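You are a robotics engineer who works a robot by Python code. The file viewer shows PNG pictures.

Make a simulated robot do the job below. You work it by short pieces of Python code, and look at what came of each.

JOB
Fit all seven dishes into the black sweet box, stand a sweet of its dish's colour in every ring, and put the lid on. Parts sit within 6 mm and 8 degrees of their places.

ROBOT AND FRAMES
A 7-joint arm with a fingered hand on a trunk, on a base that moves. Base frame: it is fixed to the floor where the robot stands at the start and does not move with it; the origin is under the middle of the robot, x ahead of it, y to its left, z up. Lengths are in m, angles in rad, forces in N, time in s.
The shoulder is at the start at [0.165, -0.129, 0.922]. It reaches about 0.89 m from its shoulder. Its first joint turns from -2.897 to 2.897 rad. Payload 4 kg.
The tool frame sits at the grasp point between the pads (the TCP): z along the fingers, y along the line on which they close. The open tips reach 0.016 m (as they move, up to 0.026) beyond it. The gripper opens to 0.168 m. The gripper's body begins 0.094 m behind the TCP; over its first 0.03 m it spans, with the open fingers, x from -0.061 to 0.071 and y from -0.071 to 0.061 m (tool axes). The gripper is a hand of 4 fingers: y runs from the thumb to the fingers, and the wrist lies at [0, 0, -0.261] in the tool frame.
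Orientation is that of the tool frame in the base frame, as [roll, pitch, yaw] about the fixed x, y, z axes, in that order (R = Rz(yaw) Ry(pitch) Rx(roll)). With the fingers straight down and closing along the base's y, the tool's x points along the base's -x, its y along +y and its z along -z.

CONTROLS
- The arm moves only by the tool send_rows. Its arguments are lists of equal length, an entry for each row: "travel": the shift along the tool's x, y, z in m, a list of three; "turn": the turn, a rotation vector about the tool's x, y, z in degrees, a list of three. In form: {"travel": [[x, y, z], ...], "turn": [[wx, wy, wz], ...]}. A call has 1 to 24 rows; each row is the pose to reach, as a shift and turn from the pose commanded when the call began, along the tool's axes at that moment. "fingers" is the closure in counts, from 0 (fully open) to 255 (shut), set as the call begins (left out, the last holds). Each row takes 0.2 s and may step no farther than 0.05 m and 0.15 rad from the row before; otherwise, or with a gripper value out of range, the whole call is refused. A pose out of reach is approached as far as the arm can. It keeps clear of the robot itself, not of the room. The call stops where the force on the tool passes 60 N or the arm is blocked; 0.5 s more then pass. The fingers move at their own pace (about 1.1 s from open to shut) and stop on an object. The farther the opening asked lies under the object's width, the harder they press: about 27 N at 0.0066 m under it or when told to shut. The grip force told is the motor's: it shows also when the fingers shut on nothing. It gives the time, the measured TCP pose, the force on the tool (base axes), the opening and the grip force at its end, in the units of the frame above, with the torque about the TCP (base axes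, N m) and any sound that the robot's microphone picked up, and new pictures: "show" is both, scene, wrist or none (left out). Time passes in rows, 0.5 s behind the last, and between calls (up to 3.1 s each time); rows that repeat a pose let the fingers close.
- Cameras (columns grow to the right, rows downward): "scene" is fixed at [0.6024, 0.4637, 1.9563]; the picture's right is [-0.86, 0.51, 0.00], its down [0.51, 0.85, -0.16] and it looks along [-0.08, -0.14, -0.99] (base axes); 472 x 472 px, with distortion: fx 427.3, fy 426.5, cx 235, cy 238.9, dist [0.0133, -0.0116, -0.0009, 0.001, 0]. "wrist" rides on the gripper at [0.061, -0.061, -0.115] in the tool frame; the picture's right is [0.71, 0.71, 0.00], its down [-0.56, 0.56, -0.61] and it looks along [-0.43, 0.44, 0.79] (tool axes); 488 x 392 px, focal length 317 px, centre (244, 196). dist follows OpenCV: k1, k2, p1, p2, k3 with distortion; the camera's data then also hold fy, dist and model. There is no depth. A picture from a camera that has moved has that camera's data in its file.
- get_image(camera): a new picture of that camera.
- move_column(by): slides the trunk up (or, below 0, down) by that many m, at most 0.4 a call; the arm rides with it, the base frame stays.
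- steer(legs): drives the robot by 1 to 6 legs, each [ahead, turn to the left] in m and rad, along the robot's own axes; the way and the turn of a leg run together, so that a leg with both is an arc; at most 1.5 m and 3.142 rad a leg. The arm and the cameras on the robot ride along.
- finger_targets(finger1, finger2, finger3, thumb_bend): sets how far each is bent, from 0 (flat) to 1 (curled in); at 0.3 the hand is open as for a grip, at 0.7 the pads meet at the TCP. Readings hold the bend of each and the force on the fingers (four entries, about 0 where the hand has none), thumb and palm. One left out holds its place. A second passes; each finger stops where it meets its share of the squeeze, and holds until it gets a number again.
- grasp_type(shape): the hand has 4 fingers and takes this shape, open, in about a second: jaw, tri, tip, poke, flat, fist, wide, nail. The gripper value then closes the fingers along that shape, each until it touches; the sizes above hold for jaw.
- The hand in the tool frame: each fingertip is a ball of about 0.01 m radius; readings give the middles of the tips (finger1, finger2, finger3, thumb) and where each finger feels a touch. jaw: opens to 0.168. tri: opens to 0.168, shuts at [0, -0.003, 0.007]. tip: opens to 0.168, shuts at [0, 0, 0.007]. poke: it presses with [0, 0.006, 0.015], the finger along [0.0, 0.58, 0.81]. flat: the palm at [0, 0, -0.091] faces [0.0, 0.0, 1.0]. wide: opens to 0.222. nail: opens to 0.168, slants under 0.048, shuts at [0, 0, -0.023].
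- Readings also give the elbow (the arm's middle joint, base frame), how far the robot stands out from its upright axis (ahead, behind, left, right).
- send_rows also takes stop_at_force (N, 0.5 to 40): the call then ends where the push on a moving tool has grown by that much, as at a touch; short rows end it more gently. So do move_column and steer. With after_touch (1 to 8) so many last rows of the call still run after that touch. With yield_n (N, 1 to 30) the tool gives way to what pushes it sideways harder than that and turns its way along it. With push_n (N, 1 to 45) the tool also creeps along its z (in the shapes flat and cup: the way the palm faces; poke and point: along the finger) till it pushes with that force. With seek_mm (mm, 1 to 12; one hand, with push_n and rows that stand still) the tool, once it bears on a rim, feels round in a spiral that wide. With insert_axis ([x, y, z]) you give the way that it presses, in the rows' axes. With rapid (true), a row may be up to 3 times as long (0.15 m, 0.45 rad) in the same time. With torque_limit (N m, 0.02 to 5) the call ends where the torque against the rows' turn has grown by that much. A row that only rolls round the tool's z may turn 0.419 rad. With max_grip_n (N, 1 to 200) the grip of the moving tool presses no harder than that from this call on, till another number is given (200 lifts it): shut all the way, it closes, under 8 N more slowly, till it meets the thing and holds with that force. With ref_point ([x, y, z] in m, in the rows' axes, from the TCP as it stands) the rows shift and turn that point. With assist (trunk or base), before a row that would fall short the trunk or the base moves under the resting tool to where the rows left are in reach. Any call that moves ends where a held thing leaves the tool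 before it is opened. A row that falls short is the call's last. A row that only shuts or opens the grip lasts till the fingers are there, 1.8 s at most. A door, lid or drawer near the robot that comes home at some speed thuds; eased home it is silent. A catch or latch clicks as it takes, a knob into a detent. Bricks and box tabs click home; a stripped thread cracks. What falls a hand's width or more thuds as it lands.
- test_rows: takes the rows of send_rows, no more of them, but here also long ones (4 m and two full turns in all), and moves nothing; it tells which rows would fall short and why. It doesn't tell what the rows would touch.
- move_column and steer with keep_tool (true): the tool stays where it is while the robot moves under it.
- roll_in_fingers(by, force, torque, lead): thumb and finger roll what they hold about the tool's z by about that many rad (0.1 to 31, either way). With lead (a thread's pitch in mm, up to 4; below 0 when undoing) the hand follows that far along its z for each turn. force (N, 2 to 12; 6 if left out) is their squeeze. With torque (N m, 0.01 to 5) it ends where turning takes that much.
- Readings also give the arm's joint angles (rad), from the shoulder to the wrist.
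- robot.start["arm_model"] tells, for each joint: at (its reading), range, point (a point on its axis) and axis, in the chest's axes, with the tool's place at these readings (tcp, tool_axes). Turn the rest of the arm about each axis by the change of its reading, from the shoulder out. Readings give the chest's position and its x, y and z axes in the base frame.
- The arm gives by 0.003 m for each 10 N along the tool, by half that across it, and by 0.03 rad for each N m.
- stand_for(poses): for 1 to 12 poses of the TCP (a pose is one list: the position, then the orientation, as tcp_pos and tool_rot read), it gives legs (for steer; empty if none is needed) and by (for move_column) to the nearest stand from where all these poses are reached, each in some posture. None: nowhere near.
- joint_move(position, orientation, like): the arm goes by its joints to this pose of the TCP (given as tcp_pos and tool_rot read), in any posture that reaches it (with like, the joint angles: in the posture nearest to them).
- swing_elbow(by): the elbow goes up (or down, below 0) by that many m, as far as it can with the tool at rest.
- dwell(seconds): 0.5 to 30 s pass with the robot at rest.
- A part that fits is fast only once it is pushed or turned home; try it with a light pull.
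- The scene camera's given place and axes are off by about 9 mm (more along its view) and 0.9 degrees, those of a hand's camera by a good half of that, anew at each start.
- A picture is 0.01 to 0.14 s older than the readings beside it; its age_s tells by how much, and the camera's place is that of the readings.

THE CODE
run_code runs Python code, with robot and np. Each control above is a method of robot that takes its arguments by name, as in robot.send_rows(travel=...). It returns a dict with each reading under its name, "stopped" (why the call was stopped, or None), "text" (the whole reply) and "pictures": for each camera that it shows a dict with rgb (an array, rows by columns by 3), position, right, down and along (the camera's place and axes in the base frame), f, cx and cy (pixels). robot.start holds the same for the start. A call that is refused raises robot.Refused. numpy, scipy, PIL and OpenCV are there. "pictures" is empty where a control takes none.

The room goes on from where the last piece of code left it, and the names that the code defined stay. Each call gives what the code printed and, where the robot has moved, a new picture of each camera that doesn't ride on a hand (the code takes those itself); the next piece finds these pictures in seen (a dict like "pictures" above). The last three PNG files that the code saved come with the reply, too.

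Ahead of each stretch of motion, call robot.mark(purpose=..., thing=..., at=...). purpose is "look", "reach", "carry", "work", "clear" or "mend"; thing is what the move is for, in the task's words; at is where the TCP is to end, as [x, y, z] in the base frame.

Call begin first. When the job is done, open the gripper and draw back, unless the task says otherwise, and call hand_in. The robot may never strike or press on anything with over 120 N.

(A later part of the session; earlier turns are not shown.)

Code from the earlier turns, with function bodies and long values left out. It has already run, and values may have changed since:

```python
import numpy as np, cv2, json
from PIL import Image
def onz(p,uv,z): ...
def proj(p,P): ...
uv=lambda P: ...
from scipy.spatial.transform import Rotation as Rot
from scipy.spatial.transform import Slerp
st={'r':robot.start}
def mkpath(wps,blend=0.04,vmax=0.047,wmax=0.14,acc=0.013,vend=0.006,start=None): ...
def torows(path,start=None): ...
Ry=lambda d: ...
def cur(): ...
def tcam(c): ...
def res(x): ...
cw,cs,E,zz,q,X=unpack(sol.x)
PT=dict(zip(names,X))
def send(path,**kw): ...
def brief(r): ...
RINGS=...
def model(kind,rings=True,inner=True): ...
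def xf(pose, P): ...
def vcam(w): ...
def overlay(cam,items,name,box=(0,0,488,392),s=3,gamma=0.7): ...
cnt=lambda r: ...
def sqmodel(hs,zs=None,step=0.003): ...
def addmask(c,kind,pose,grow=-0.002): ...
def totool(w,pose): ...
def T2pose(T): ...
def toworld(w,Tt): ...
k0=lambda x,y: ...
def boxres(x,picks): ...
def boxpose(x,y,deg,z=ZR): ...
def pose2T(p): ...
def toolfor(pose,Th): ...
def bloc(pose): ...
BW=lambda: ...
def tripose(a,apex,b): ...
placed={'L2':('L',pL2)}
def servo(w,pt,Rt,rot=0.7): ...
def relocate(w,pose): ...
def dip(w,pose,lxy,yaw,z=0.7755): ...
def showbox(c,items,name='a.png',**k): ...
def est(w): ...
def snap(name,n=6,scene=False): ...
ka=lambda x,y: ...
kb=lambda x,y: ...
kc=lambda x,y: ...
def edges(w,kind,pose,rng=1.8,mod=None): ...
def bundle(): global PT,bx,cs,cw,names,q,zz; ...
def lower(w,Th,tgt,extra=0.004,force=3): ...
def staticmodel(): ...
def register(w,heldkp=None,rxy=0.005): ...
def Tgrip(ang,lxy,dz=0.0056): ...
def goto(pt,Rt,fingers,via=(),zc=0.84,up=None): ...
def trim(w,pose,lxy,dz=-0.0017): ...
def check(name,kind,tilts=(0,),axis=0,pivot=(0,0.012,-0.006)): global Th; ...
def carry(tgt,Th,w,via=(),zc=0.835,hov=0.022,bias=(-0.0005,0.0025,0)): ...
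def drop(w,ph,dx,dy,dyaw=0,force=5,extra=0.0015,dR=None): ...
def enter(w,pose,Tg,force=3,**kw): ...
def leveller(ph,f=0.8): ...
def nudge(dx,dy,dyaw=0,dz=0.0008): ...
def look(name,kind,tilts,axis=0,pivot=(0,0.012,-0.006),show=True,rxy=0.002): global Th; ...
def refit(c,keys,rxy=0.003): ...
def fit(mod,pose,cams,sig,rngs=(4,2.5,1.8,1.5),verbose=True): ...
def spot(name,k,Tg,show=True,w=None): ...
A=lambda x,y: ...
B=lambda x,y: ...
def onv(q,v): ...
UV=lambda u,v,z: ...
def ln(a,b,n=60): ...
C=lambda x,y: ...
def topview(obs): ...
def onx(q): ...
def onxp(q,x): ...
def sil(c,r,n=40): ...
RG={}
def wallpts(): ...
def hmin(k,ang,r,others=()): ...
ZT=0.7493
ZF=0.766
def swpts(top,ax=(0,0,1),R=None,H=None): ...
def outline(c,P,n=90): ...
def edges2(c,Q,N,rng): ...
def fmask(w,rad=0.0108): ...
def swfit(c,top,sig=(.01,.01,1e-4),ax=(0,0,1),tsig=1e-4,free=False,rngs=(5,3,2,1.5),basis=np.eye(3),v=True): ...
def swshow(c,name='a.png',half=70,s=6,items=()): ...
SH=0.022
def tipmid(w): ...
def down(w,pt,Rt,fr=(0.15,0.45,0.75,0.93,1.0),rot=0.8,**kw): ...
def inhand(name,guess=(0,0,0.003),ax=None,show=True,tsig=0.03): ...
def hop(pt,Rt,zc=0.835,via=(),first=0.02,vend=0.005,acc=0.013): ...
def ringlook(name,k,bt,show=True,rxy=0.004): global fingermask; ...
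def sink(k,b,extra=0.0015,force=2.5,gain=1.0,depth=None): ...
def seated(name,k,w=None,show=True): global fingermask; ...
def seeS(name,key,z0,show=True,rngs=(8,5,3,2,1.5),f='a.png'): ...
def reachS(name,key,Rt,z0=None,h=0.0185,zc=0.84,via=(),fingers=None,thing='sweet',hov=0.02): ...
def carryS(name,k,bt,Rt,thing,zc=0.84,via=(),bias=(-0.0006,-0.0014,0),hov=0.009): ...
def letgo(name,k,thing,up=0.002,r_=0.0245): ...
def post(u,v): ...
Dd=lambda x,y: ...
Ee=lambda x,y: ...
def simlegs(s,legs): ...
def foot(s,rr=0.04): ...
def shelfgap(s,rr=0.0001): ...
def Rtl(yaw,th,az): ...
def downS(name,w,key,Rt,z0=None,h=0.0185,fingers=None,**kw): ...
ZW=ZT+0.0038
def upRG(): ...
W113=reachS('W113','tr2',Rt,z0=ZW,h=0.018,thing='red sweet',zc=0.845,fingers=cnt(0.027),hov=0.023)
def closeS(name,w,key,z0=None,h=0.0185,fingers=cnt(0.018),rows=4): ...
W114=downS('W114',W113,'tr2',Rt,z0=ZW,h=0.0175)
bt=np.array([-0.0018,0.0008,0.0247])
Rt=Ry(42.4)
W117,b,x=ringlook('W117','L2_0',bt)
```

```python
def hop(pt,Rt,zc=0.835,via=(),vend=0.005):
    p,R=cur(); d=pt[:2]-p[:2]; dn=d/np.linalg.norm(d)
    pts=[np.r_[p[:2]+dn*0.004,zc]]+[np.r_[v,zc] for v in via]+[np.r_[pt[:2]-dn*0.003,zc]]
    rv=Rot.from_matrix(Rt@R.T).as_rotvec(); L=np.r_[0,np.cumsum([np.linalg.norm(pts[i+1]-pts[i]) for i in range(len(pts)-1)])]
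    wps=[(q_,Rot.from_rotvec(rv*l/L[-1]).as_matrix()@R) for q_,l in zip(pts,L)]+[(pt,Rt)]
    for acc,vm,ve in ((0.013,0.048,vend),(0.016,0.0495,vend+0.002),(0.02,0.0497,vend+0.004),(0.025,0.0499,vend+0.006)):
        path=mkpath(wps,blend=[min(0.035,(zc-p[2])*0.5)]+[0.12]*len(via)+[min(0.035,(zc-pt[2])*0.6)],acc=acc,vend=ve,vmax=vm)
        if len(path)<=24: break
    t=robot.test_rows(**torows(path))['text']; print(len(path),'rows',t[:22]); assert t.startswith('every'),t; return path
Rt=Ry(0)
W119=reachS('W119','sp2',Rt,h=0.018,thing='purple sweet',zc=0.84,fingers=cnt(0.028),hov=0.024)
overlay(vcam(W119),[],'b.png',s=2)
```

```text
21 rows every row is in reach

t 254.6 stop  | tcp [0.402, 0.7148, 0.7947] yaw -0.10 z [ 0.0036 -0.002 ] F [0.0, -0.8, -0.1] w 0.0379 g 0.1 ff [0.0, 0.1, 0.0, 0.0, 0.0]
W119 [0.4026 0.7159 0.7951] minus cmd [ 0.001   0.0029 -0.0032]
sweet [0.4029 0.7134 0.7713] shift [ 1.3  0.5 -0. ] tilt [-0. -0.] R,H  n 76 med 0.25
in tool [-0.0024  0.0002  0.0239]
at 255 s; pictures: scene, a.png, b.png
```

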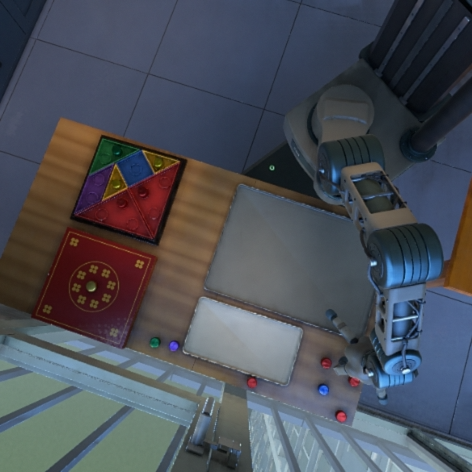

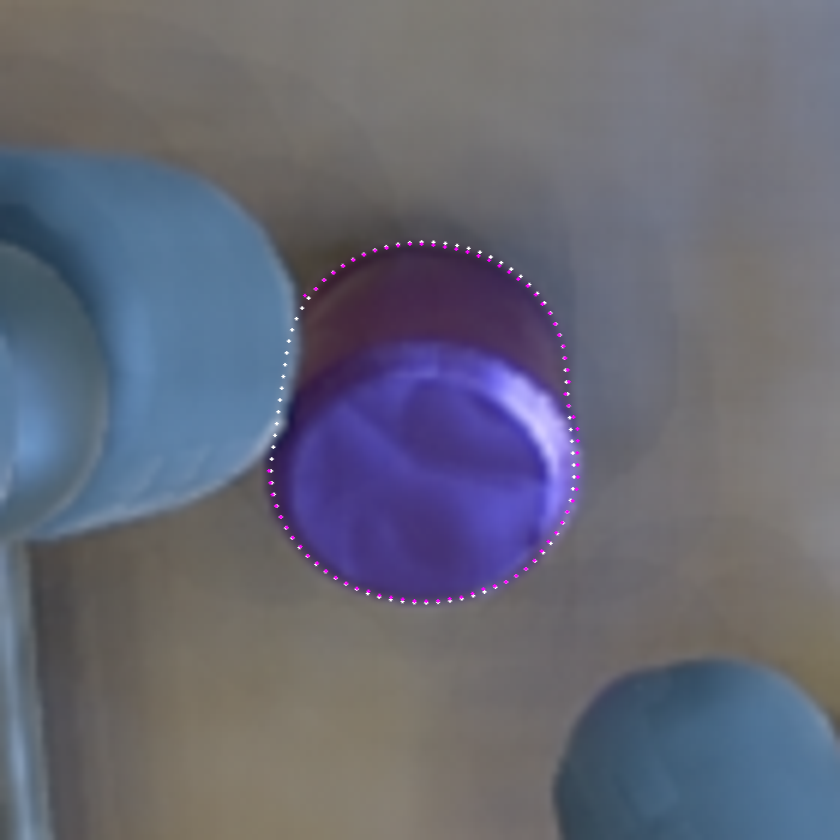

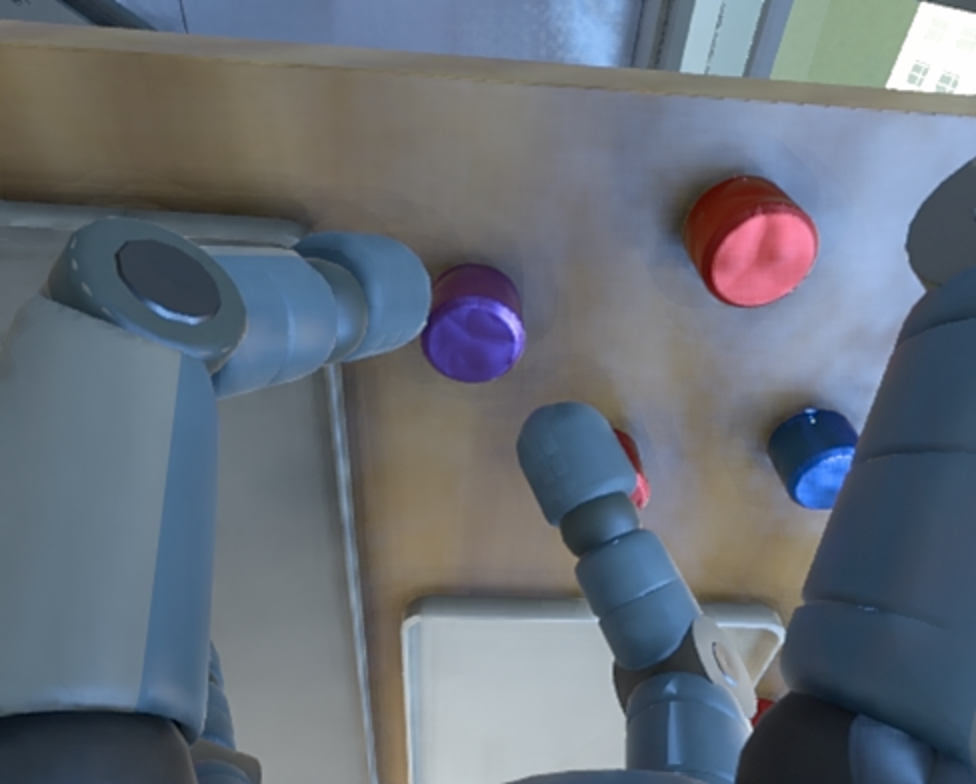

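```python
def pinch(name,w,key,z0=None,h=0.018,idle=dict(finger1=0.0,finger3=0.0),tol=0.0016):
    z0=z0 or ZT; p,R=cur(); d=np.r_[PT[key][:2],z0+h]-(w['tp']+w['tR']@np.r_[tipmid(w)[:2],0.007]); print('off',(d*1000).round(1)); assert abs(d).max()<0.005
    if abs(d[2])>tol or np.linalg.norm(d[:2])>0.0028: send([(p+d*[0.8,0.8,1],R)])
    r=robot.finger_targets(finger2=0.72,thumb_bend=0.72,**idle); st['r']=r; brief(r); print(r['fingertips'],r['bend'])
    return inhand(name)
W120=downS('W120',W119,'sp2',Rt,h=0.018)
W121,tt,at=pinch('W121',W120,'sp2')
c=vcam(W119)
for q in ((637/2,30/2),(660/2,30/2),(688/2,30/2),(718/2,30/2)): print([uv(onz(c,q,z)).round(3).tolist() for z in (0,0.03,0.06)])
```

```text
t 256.0 stop  | tcp [0.402, 0.7108, 0.7758] yaw -0.16 z [-0.0036  0.003 ] F [-0.1, 0.5, -0.4] w 0.0379 g 0.0 ff [0.0, 0.1, 0.0, 0.0, 0.1]
W120 [0.4025 0.7124 0.7758] minus cmd [ 0.0006  0.0019 -0.0017]
sweet [0.4031 0.7133 0.7713] shift [ 0.2 -0.1 -0. ] tilt [-0.  0.] R,H  n 85 med 0.24
in tool [0.0009 0.0006 0.0045]
off [ 1.2  0.4 -1.5]
t 257.3 stop  | tcp [0.4021, 0.7107, 0.776] yaw -0.16 z [-0.0036  0.005 ] F [0.6, -0.5, 0.1] w 0.114 g 0.3 ff [0.1, 0.2, 0.0, 0.1, 0.1]
   mean force [0.32, 0.11, -0.06]
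[[0.1262, 0.0003, -0.0136], [0.0007, 0.0221, 0.0066], [-0.1261, 0.0003, -0.0158], [0.0, -0.0218, 0.0059]] [0.0, 0.64, 0.01, 0.63]
W121 [0.4026 0.7123 0.7759] minus cmd [ 0.0007  0.0018 -0.0015]
sweet [0.4029 0.7131 0.7707] shift [0.8 0.1 2.3] tilt [-0.9 -0.3] R,H  n 62 med 0.22
top in tool [0.0008 0.0003 0.0053] bottom [0.0006 0.0007 0.0273] tips [[0.0007, 0.0221, 0.0066], [0.0, -0.0218, 0.0059]]
[[0.248, 0.968], [0.251, 0.962], [0.255, 0.955]]
[[0.25, 0.997], [0.253, 0.99], [0.257, 0.982]]
[[0.252, 1.032], [0.256, 1.024], [0.259, 1.015]]
[[0.255, 1.07], [0.258, 1.06], [0.262, 1.05]]
at 257 s; pictures: scene, a.png
```

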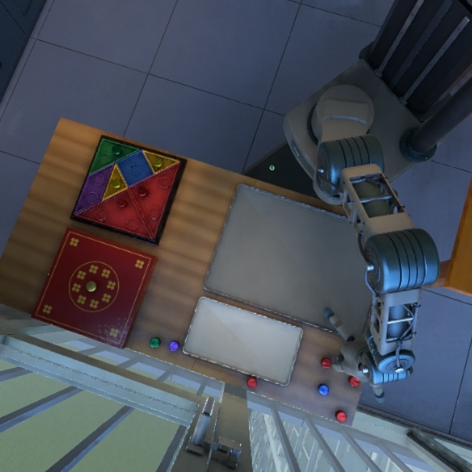

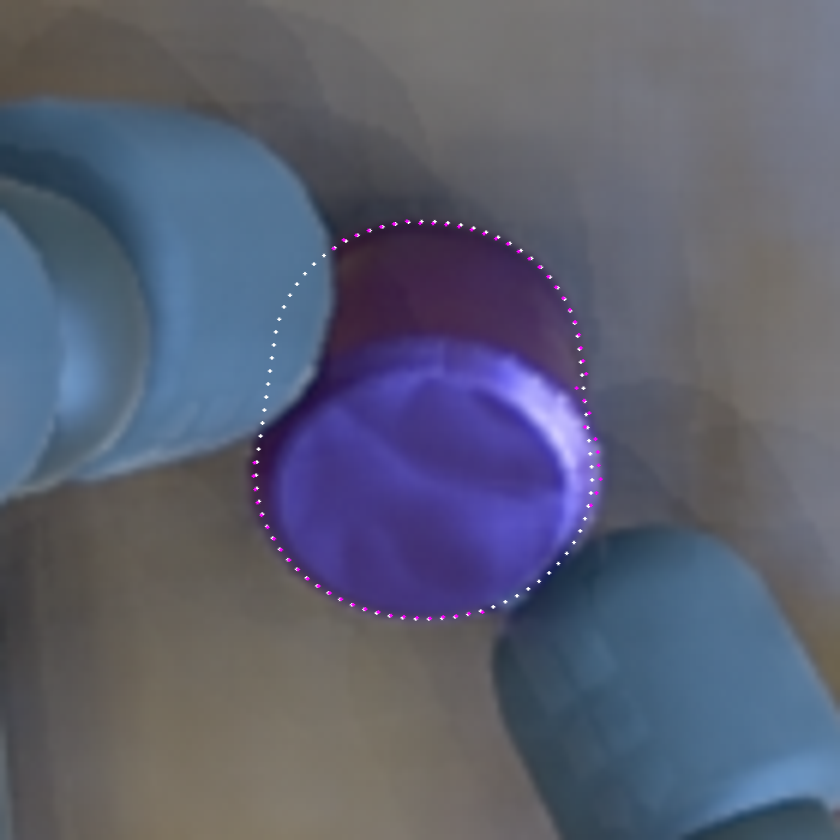

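```python
p,R=cur(); r=send([(p-[0,0,0.002],R)]*2); print(r['fingertips'],r['bend'])
W122,tt,at=inhand('W122')
```

```text
t 258.2 stop  | tcp [0.4005, 0.7114, 0.7754] yaw -0.16 z [-0.0036  0.005 ] F [-0.1, 0.1, 1.4] w 0.116 g 1.8 ff [0.0, 1.4, 0.0, 0.0, 1.9]
   touch [None, [-0.0005, 0.0137, 0.0062], None, [0.0006, -0.0124, 0.0071]]
[[0.1272, -0.0002, -0.0163], [0.0006, 0.0221, 0.0071], [-0.1261, 0.0003, -0.0158], [0.0003, -0.0206, 0.0076]] [0.0, 0.64, 0.01, 0.65]
W122 [0.4019 0.7123 0.7748] minus cmd [-0.      0.0018 -0.0006]
sweet [0.4028 0.7124 0.7705] shift [0.  0.1 1.3] tilt [-1.1  0.5] R,H  n 55 med 0.13
top in tool [0.     0.0009 0.0043] bottom [0.0001 0.0013 0.0263] tips [[0.0006, 0.0221, 0.0071], [0.0003, -0.0206, 0.0076]]
at 258 s; pictures: scene, a.png
```

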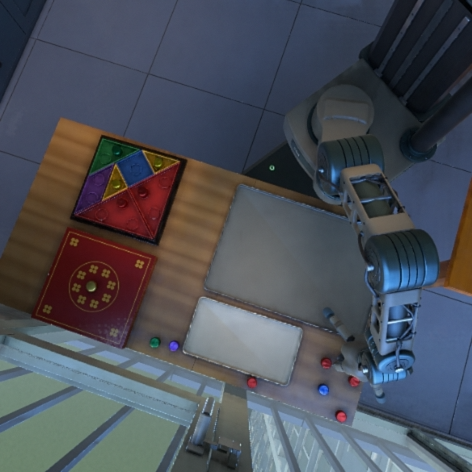

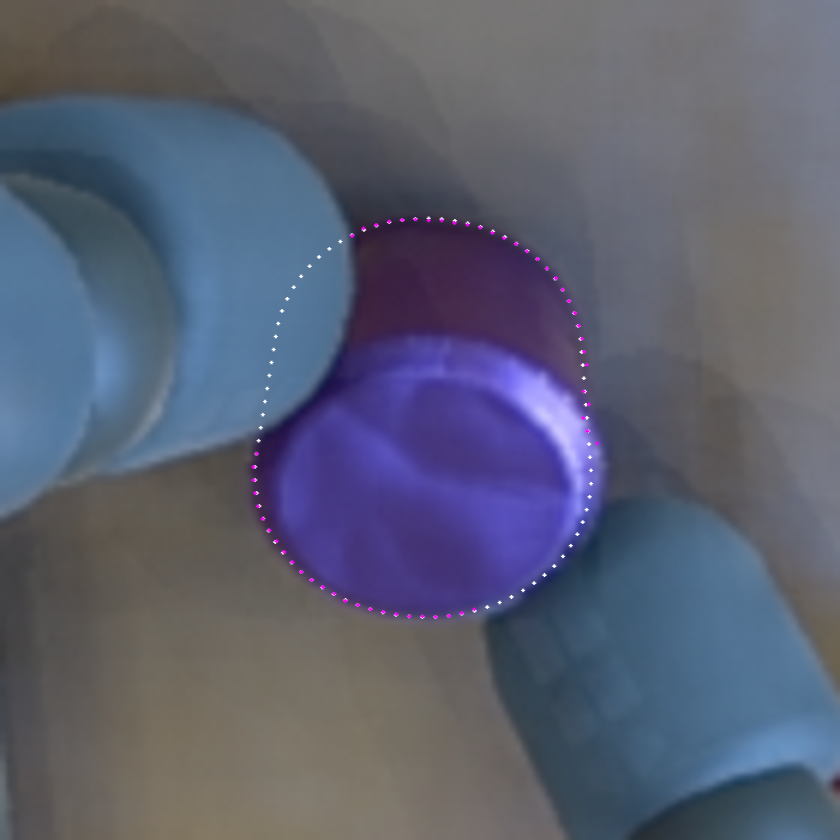

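```python
bt=np.array([0.0003,0.0007,0.0256]); Rt=Ry(10)
W123,b,x=carryS('W123','P_0',bt,Rt,'purple sweet',zc=0.845,bias=(0,-0.0018,0.003),hov=0.010)
print(st['r']['fingertips'],st['r']['joint angles'])
```

```text
23 rows every row is in reach

t 263.3 stop  | tcp [0.7982, -0.0251, 0.802] yaw 9.87 z [ 0.0032 -0.0035] F [-0.2, -0.2, 0.4] w 0.1163 g 1.4 ff [0.0, 1.0, 0.1, 0.0, 1.1]
   touch [None, [-0.0004, 0.0141, 0.0078], None, [0.0001, -0.0117, 0.0077]]
W123 [ 0.7991 -0.0244  0.8016] minus cmd [-0.0018  0.0029 -0.003 ]
register [-0.9  0.5  0.5  1.6 -0.3  0.2] 809
ring vs model [ 0.5 -0.7] | ring - sweet [ 2.6 -1.5] bottom over floor 10.5
[[0.1288, -0.0001, -0.016], [0.0005, 0.0218, 0.0086], [-0.1261, 0.0003, -0.0158], [-0.0005, -0.0199, 0.0069]] [0.438, -0.003, 1.121, 1.002, 0.007, 1.016, -0.497]
at 263 s; pictures: scene, a.png
```

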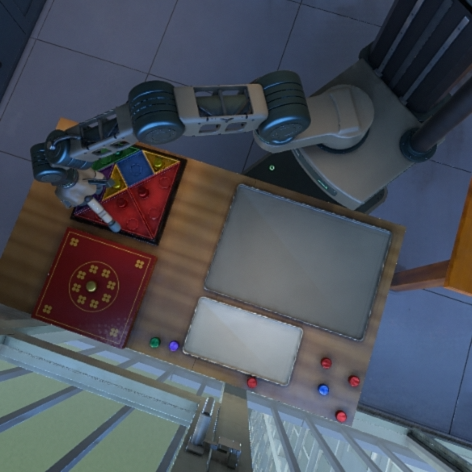

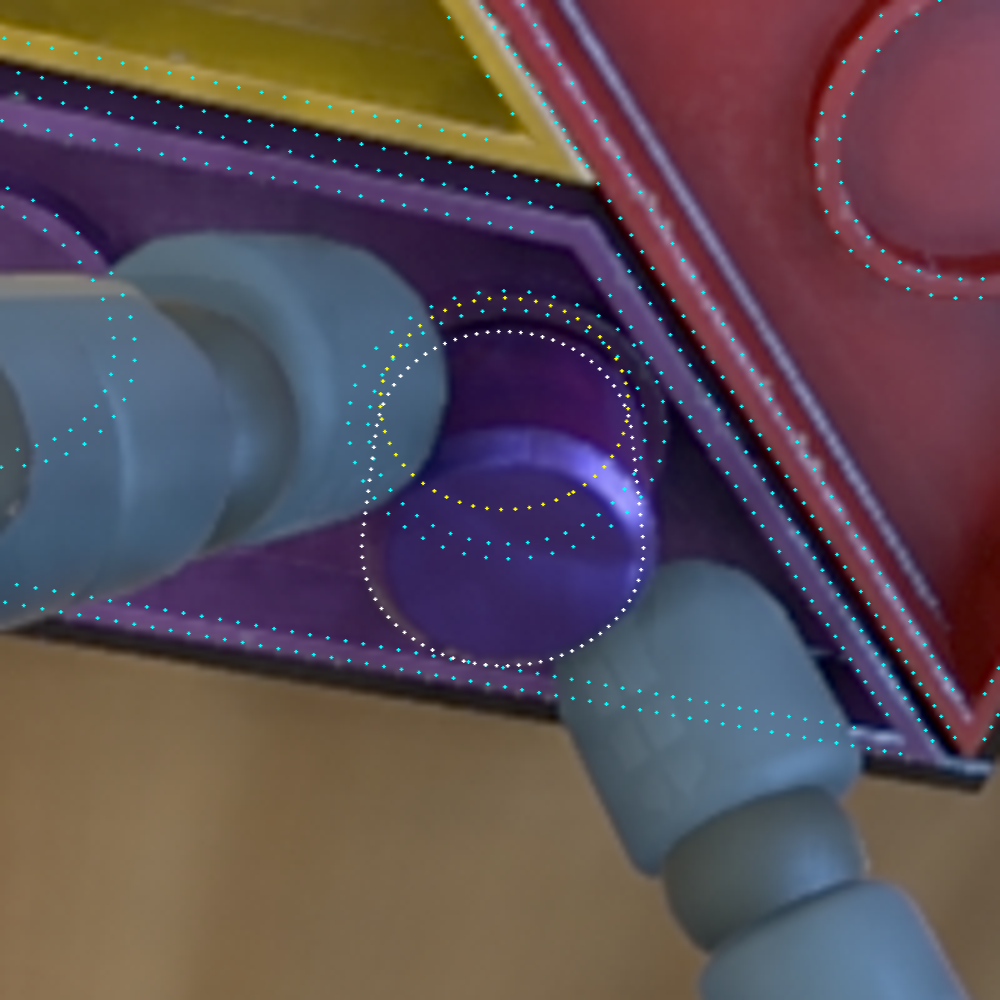

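```python
W124,tt,at=inhand('W124',guess=(0.0003,0,0.0036))
c=vcam(W123); m=fmask(W123); pe,Re=est(W123)
cv2.fillConvexPoly(m,cv2.convexHull(proj(c,swpts(b+[0,0,SH],R=0.0148,H=0.023)).astype(np.int32)),1); c['mask']=m
old=placed['P']; refit(c,['P'],rxy=0.002); print(bloc(old[1]))
print(((xf(placed['P'][1],[RINGS['P'][0]])[0]-RG['P_0'])*1000).round(1))
overlay(c,[(xf(placed['P'][1],model('P')[0]),(0,255,255))],'b.png',box=(20,60,400,300),s=3,gamma=0.45)
```

```text
W124 [ 0.7991 -0.0244  0.8016] minus cmd [-0.0018  0.0029 -0.003 ]
sweet [ 0.7991 -0.0221  0.7991] shift [ 2.  -0.5 -1.1] tilt [1.1 0.7] R,H  n 55 med 0.24
top in tool [0.0023 0.0004 0.0025] bottom [ 0.0026 -0.      0.0245] tips [[0.0005, 0.0218, 0.0086], [-0.0005, -0.0199, 0.0069]]
fit [ 0.7817 -0.044   0.7782] yaw -137.76 tilt [] n 282 med 0.23
P [ 89.8  29.5   2.9 -90.2]
[ 89.1  29.    2.9 -90.3]
[ 0.9 -0.1  0. ]
at 263 s; pictures: a.png, b.png
```

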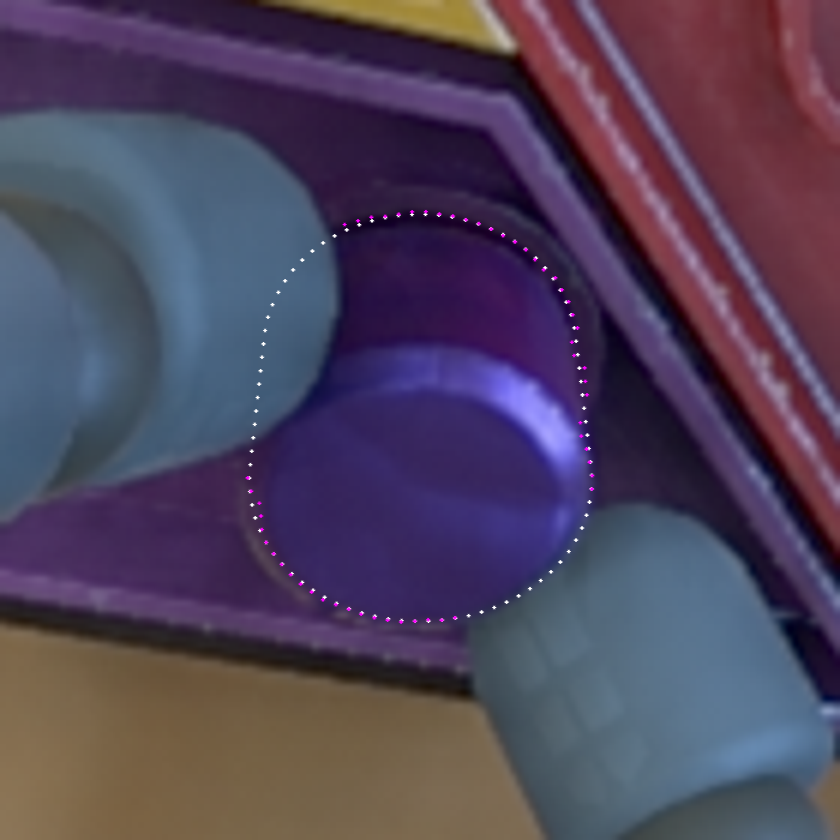

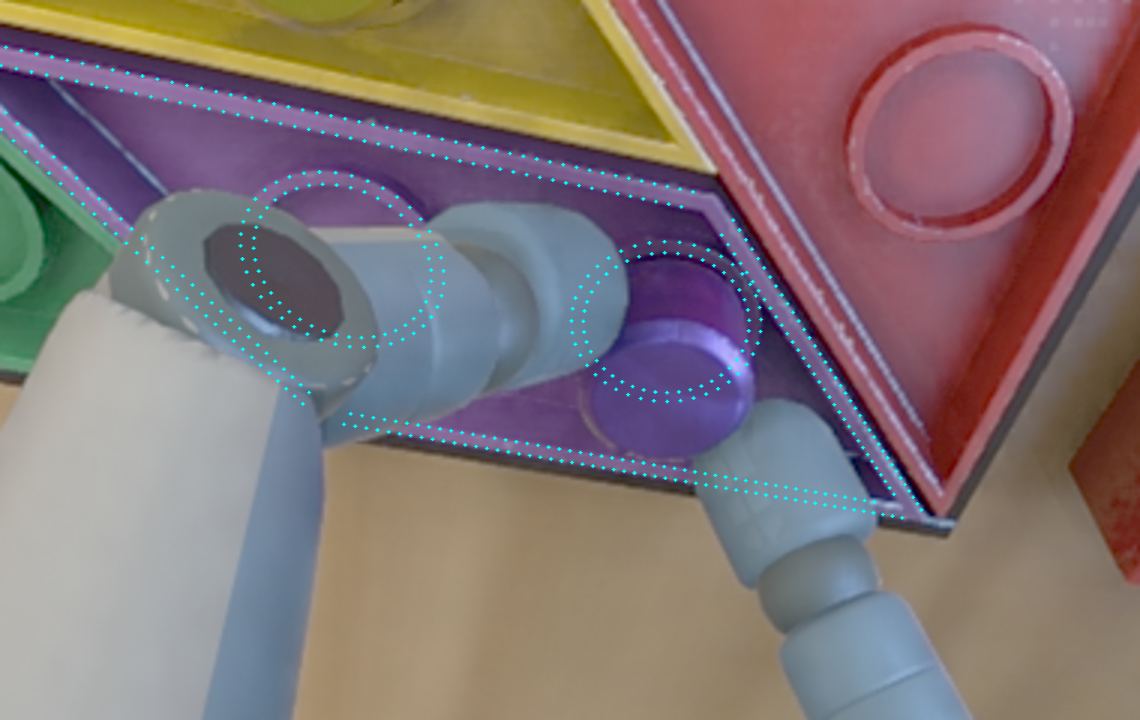

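```python
def side(ws,box=(190,130,310,250),s=5,name='a.png',gamma=0.55,bt_=None):
    ims=[]
    for w in ws:
        cam=dict(tcam(cw)); cam['rgb']=w['rgb']; overlay(cam,[],'tmp_.png',box=box,s=s,gamma=gamma); a=np.array(Image.open('tmp_.png'))
        if bt_ is not None:
            up=w['tR'].T@[0,0,1.]; Q,_=outline(cam,swpts(bt_+up*SH,ax=up))
            for p_ in (Q-box[:2])*s: cv2.circle(a,(int(p_[0]*8-4),int(p_[1]*8-4)),8,(255,255,255),-1,cv2.LINE_AA,3)
        ims.append(a)
    import os; os.remove('tmp_.png'); Image.fromarray(np.concatenate(ims,1)).save(name)
side([W122,W123],bt_=bt,s=6)
```

```text
at 263 s; pictures: a.png
```

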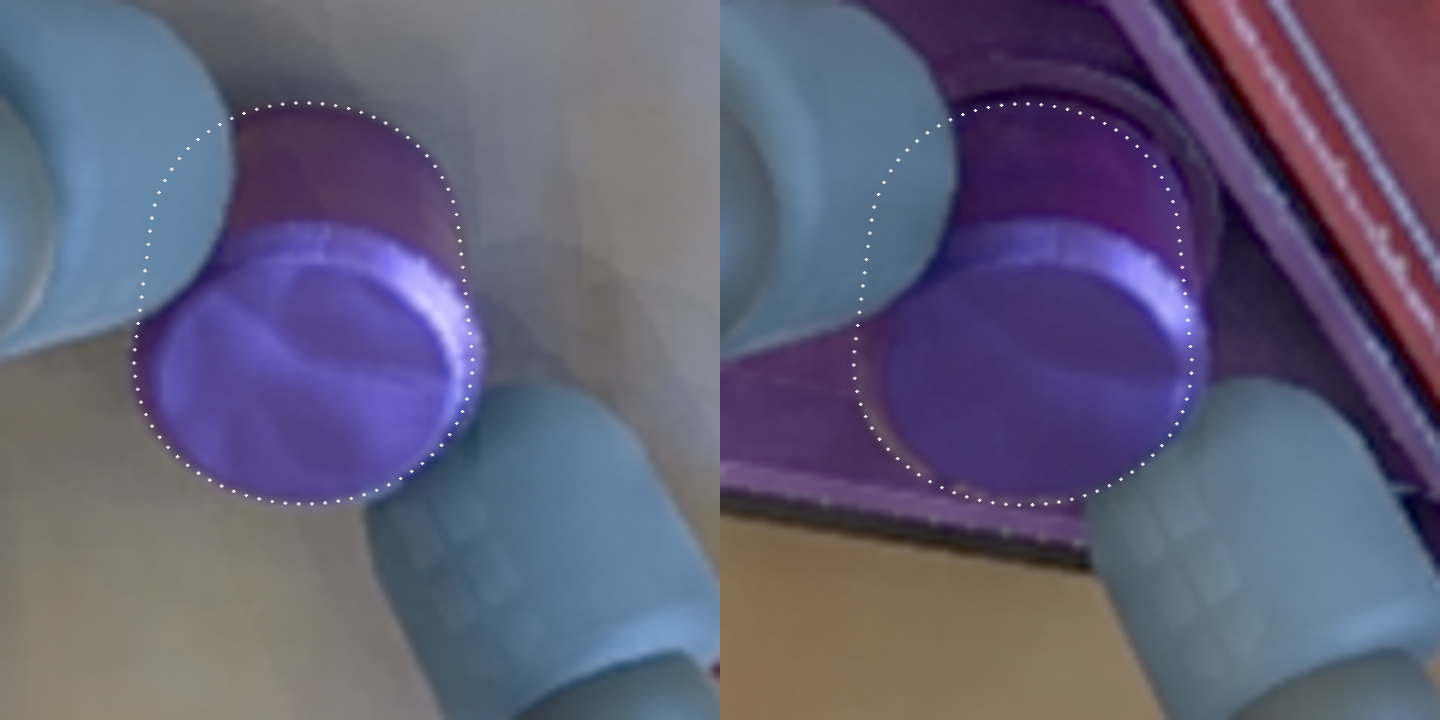

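```python
upRG(); bt=np.array([0.001,0.0012,0.0256]); pe,Re=est(W123); b=pe+Re@bt
def closer(k,b,to=0.007,gain=1.0):
    p,R=cur(); d=np.r_[(RG[k][:2]-b[:2])*gain,-(b[2]-ZF-to)]; print('shift',(d*1000).round(1))
    return send([(p+d*[0.7,0.7,0.4],R),(p+d,R)])
r=closer('P_0',b,gain=0.9)
W125,b,x=ringlook('W125','P_0',bt)
```

```text
shift [ 2.8 -2.2 -3.5]
t 264.2 stop  | tcp [0.8024, -0.0284, 0.7997] yaw 9.87 z [ 0.0032 -0.0035] F [-0.6, -0.3, 0.9] w 0.1163 g 1.2 ff [0.0, 1.1, 0.1, 0.0, 1.1]
   touch [None, [-0.0009, 0.0143, 0.0084], None, [-0.0003, -0.0115, 0.0066]]
W125 [ 0.8025 -0.027   0.7998] minus cmd [-0.0012  0.0025 -0.0013]
register [-0.2 -0.3 -0.2  0.4 -0.3  0.9] 812
ring vs model [-0.2  0.1] | ring - sweet [-1.  1.] bottom over floor 8.0
at 264 s; pictures: scene, a.png
```

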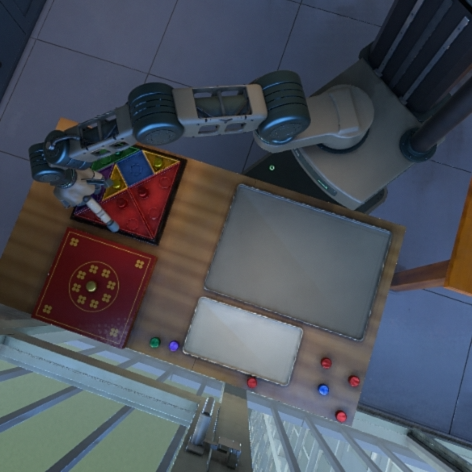

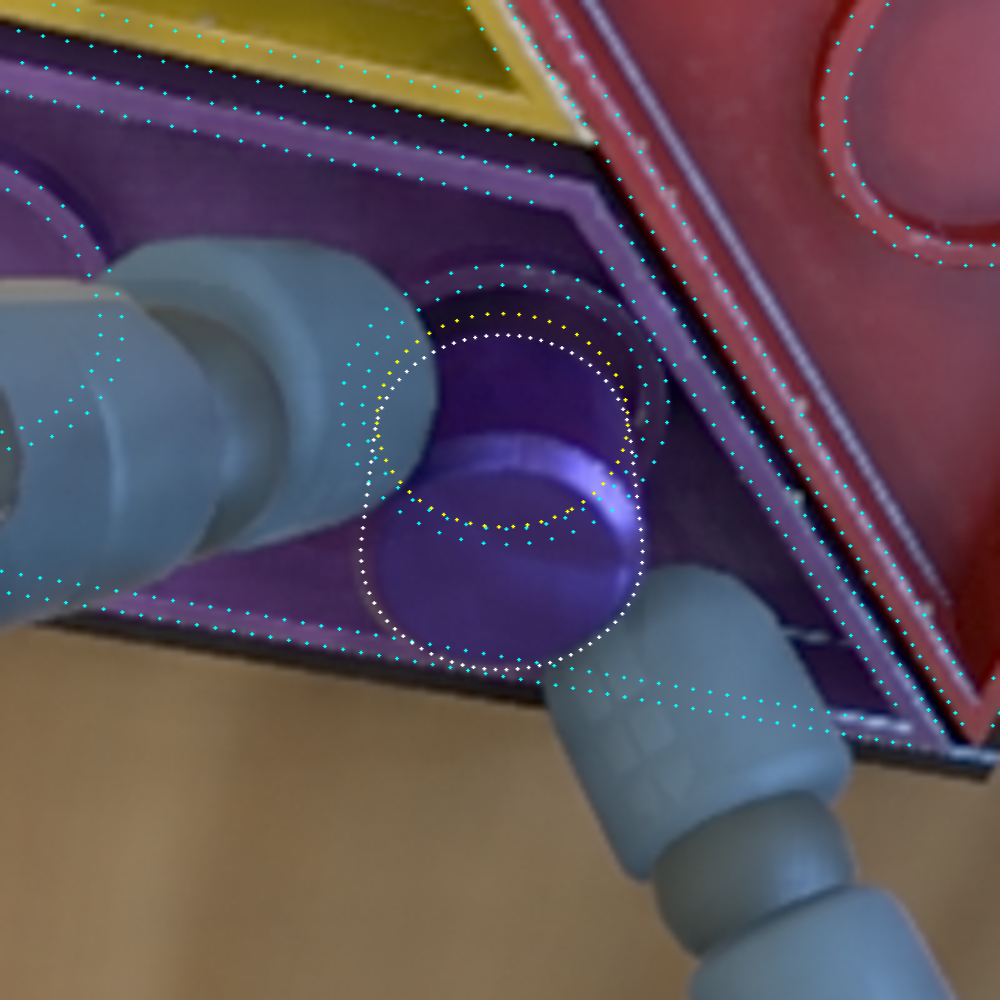

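```python
r=sink('P_0',b,gain=0.9,extra=0.0005)
W126,b,x=ringlook('W126','P_0',bt)
```

```text
t 265.7 stop  | tcp [0.8024, -0.0276, 0.7907] yaw 9.87 z [ 0.0052 -0.0032] F [-0.2, -0.1, -0.4] w 0.1163 g 0.9 ff [0.0, 1.1, 0.0, 0.0, 1.1]
   touch [None, [0.0011, 0.0136, 0.0082], None, [-0.0012, -0.0122, 0.0068]]
W126 [ 0.803  -0.0267  0.7917] minus cmd [ 0.0002  0.0019 -0.0009]
register [-1.   0.5 -0.1  0.5 -0.1  1.1] 763
ring vs model [-0.1  0.4] | ring - sweet [-0.7 -0.2] bottom over floor -0.0
at 266 s; pictures: scene, a.png
```

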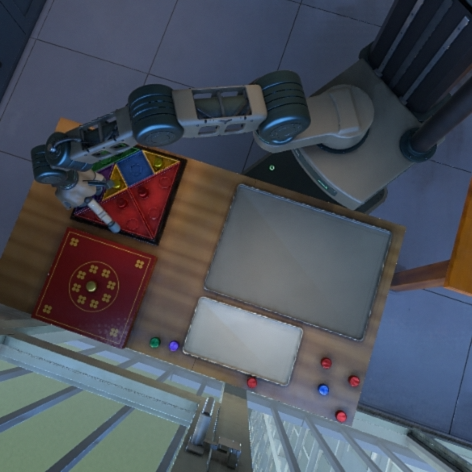

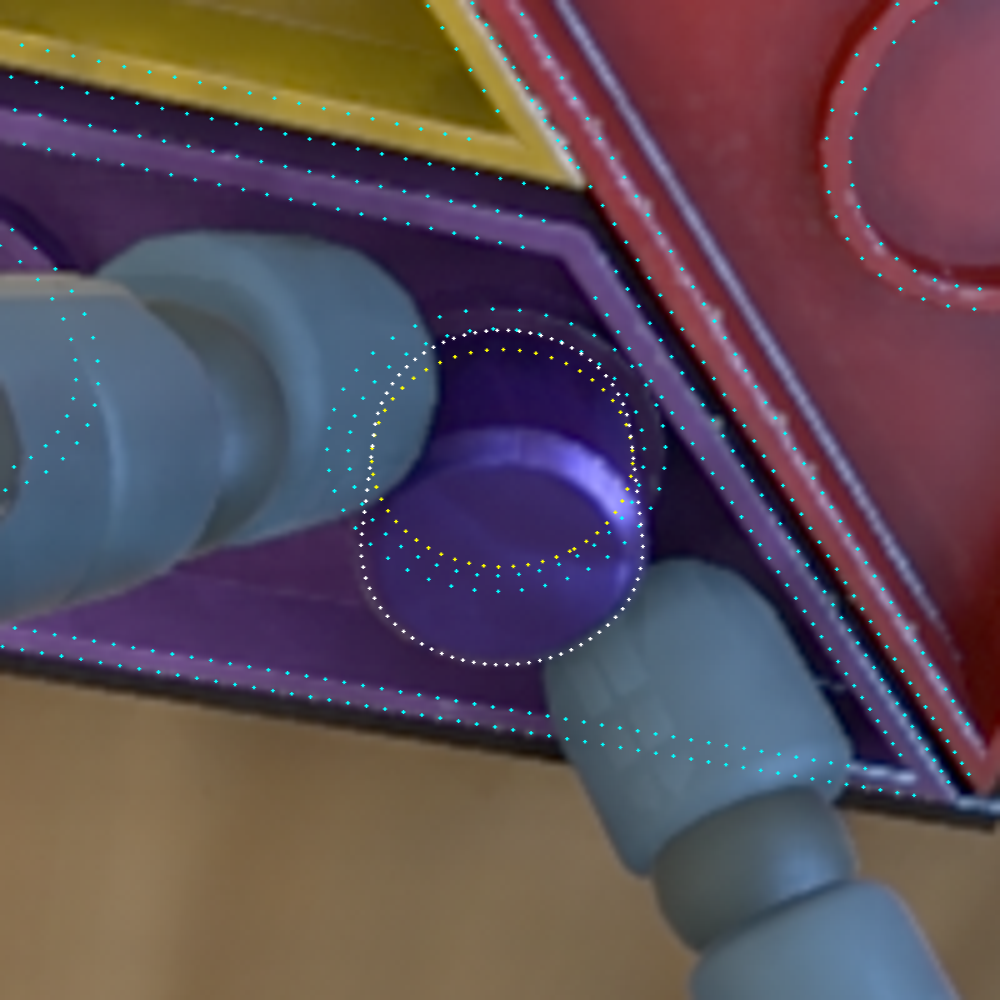

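```python
W127=letgo('W127','P_0','purple sweet',up=0.001,r_=0.0255)
import shutil; shutil.copy('a.png','b.png')
assert max(st['r']['finger forces'])<1.5
Rt=Ry(-10)
W128=reachS('W128','sr4',Rt,h=0.018,thing='red sweet',zc=0.84,hov=0.024)
```

```text
t 266.8 stop  | tcp [0.8024, -0.0276, 0.7905] yaw 9.98 z [-0.0049  0.0012] F [1.2, 0.1, 0.4] w 0.03 g 0.1 ff [0.1, 0.0, 0.0, 0.1, 0.0]
W127 [ 0.8033 -0.0263  0.7914] minus cmd [ 0.0004  0.0022 -0.0022]
register [-1.1  0.2 -0.1  0.7 -0.6  0.5] 748
sweet [ 0.8029 -0.0248  0.7878] shift [ 0.5  0.4 -0.2] tilt [-0. -0.] R,H  n 71 med 0.46
22 rows every row is in reach

t 271.6 stop  | tcp [0.4698, 0.7031, 0.7938] yaw -9.79 z [-0.0016  0.0003] F [0.1, 0.7, -0.2] w 0.0305 g 0.1 ff [0.0, 0.0, 0.1, 0.0, 0.1]
W128 [0.4709 0.7046 0.7946] minus cmd [-0.001   0.0036 -0.0037]
sweet [0.473  0.7019 0.7713] shift [ 1.2  0.9 -0. ] tilt [-0.  0.] R,H  n 74 med 0.33
in tool [-0.0024  0.0026  0.0234]
at 272 s; pictures: scene, b.png, a.png
```

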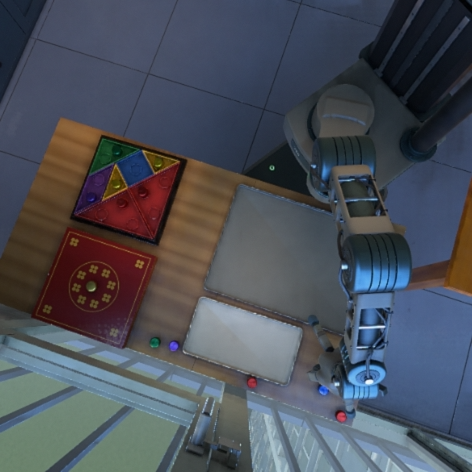

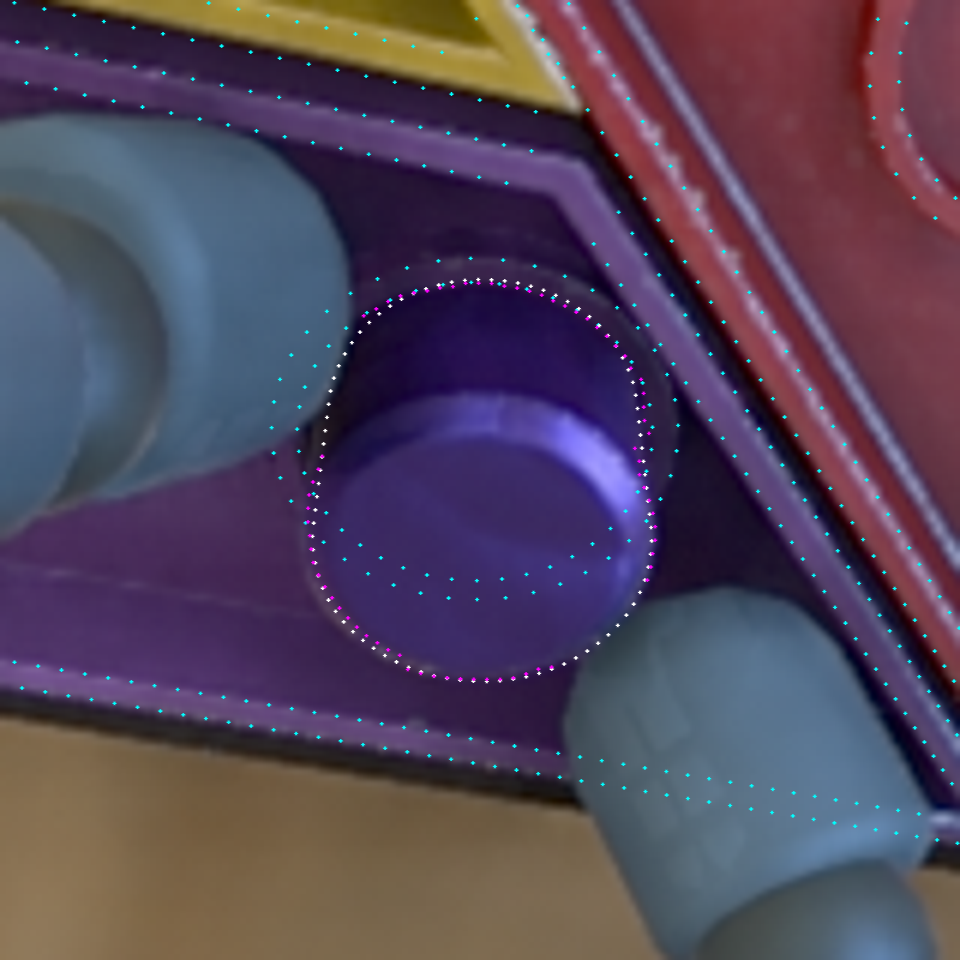

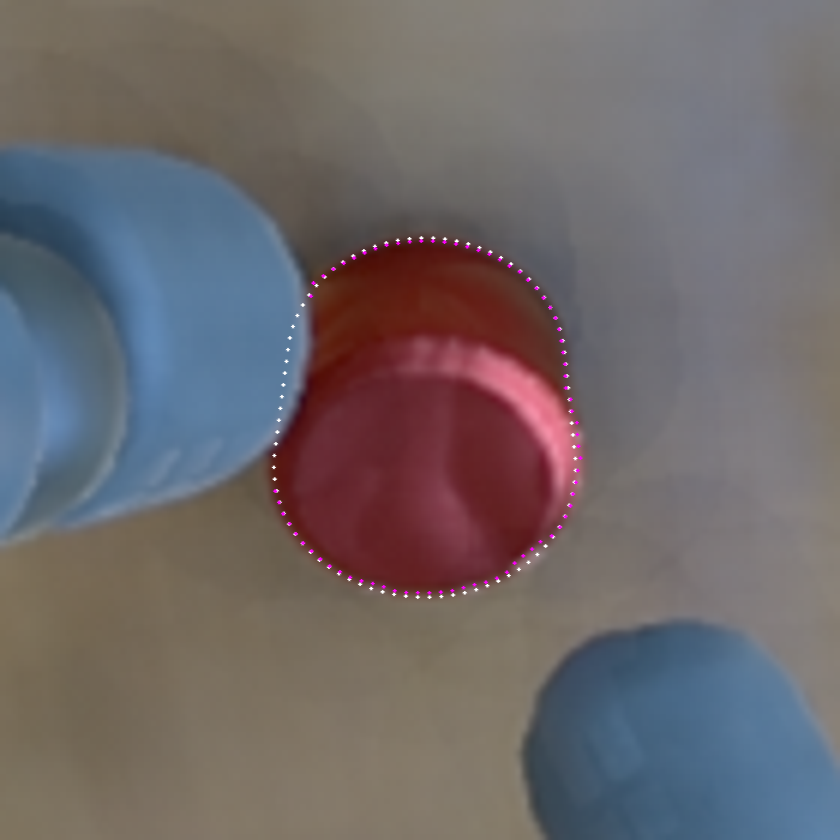

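```python
OFF=np.array([0,0.0018,-0.0014])
def down(w,pt,Rt,fr=(0.15,0.45,0.75,0.93,1.0),rot=0.5,wt=0.35,**kw):
    pc,Rc=servo(w,pt,Rt,rot=rot); pc=pt-(wt*(w['tp']-w['cmd'][0])+(1-wt)*OFF); p0,R0=cur(); sl=Slerp([0,1],Rot.from_matrix([R0,Rc]))
    ax=np.array([0,0,-1.]); H=(pc-p0)@ax; lat=(pc-p0)-H*ax
    return send([(p0+lat*min(1,(i+1)/2)+ax*H*f,sl(min(1,(i+1)/2)).as_matrix()) for i,f in enumerate(fr)],**kw)
W129=downS('W129',W128,'sr4',Rt,h=0.017,fingers=cnt(0.028),max_grip_n=14)
W130,tt,at=pinch('W130',W129,'sr4',h=0.017)
```

```text
t 272.7 stop  | tcp [0.4725, 0.7015, 0.7751] yaw -10.30 z [-0.0018  0.0044] F [0.1, 0.2, 0.8] w 0.0337 g 0.0 ff [0.0, 0.0, 0.1, 0.0, 0.0]
W129 [0.4743 0.7027 0.7748] minus cmd [ 0.0009  0.0032 -0.0007]
sweet [0.4736 0.7015 0.7713] shift [ 0.5 -0.4 -0. ] tilt [-0. -0.] R,H  n 79 med 0.33
in tool [-0.0013 -0.0004  0.0035]
off [-0.5 -1.1 -1.5]
t 274.0 stop  | tcp [0.471, 0.7007, 0.7767] yaw -10.19 z [0.0001 0.004 ] F [-1.5, 0.7, 3.5] w 0.1182 g 6.2 ff [0.0, 5.3, 0.0, 0.2, 7.2]
   mean force [-0.11, -0.01, 1.12]
   touch [None, [-0.0015, 0.0191, 0.0102], None, [-0.002, -0.008, 0.0084]]
[[0.1297, 0.0007, -0.0172], [0.0016, 0.0262, 0.0089], [-0.1299, -0.0002, -0.0186], [0.0001, -0.0146, 0.0092]] [0.0, 0.61, 0.0, 0.69]
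W130 [0.4719 0.7019 0.7758] minus cmd [-0.0015  0.0024  0.0003]
sweet [0.4772 0.6986 0.77  ] shift [-2.3  0.1  2.7] tilt [-0.3  0.3] R,H  n 54 med 0.15
top in tool [-0.0023  0.0059  0.0057] bottom [-0.0023  0.006   0.0277] tips [[0.0016, 0.0262, 0.0089], [0.0001, -0.0146, 0.0092]]
at 274 s; pictures: scene, a.png
```

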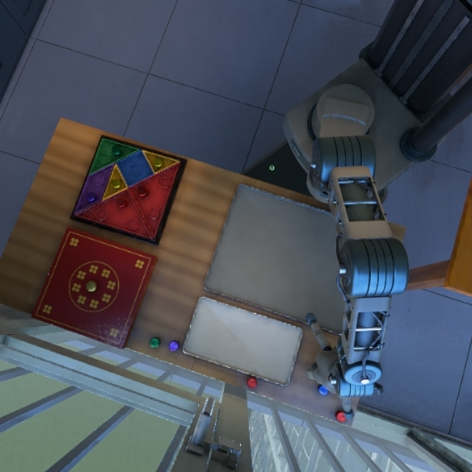

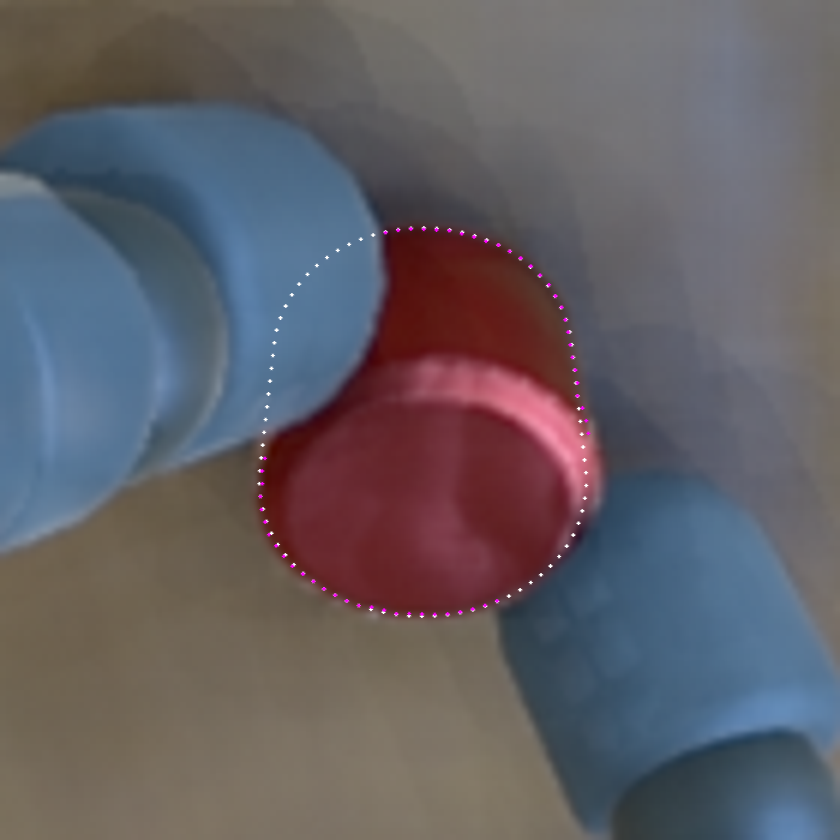

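```python
bt=np.array([-0.0016,0.0059,0.027]); Rt=Ry(-43)
W131,b,x=carryS('W131','L2_1',bt,Rt,'red sweet',zc=0.85,bias=(0.001,-0.0025,0.003),hov=0.011)
print(st['r']['fingertips'],st['r']['joint angles'])
side([W130,W131],bt_=bt,s=6,box=(190,135,310,255),name='b.png')
```

```text
22 rows every row is in reach

t 278.8 stop  | tcp [0.7986, 0.0357, 0.8063] yaw -42.85 z [ 0.0005 -0.0018] F [0.5, 0.2, -0.5] w 0.1174 g 6.3 ff [0.0, 6.6, 0.0, 0.0, 6.6]
   touch [None, [-0.0028, 0.0256, 0.0098], None, [-0.002, -0.0017, 0.0065]]
W131 [0.7998 0.0365 0.8066] minus cmd [ 0.0009  0.0024 -0.0004]
register [-2.2 -0.3 -0.2  0.9  1.2  2.1] 981
ring vs model [0.  0.3] | ring - sweet [0.3 0.4] bottom over floor 13.4
[[0.1299, 0.0003, -0.0194], [-0.0002, 0.032, 0.0114], [-0.1299, -0.0002, -0.0186], [0.0001, -0.0089, 0.0062]] [0.286, 0.086, 1.044, 1.141, 0.005, 0.956, 0.489]
at 279 s; pictures: scene, a.png, b.png
```

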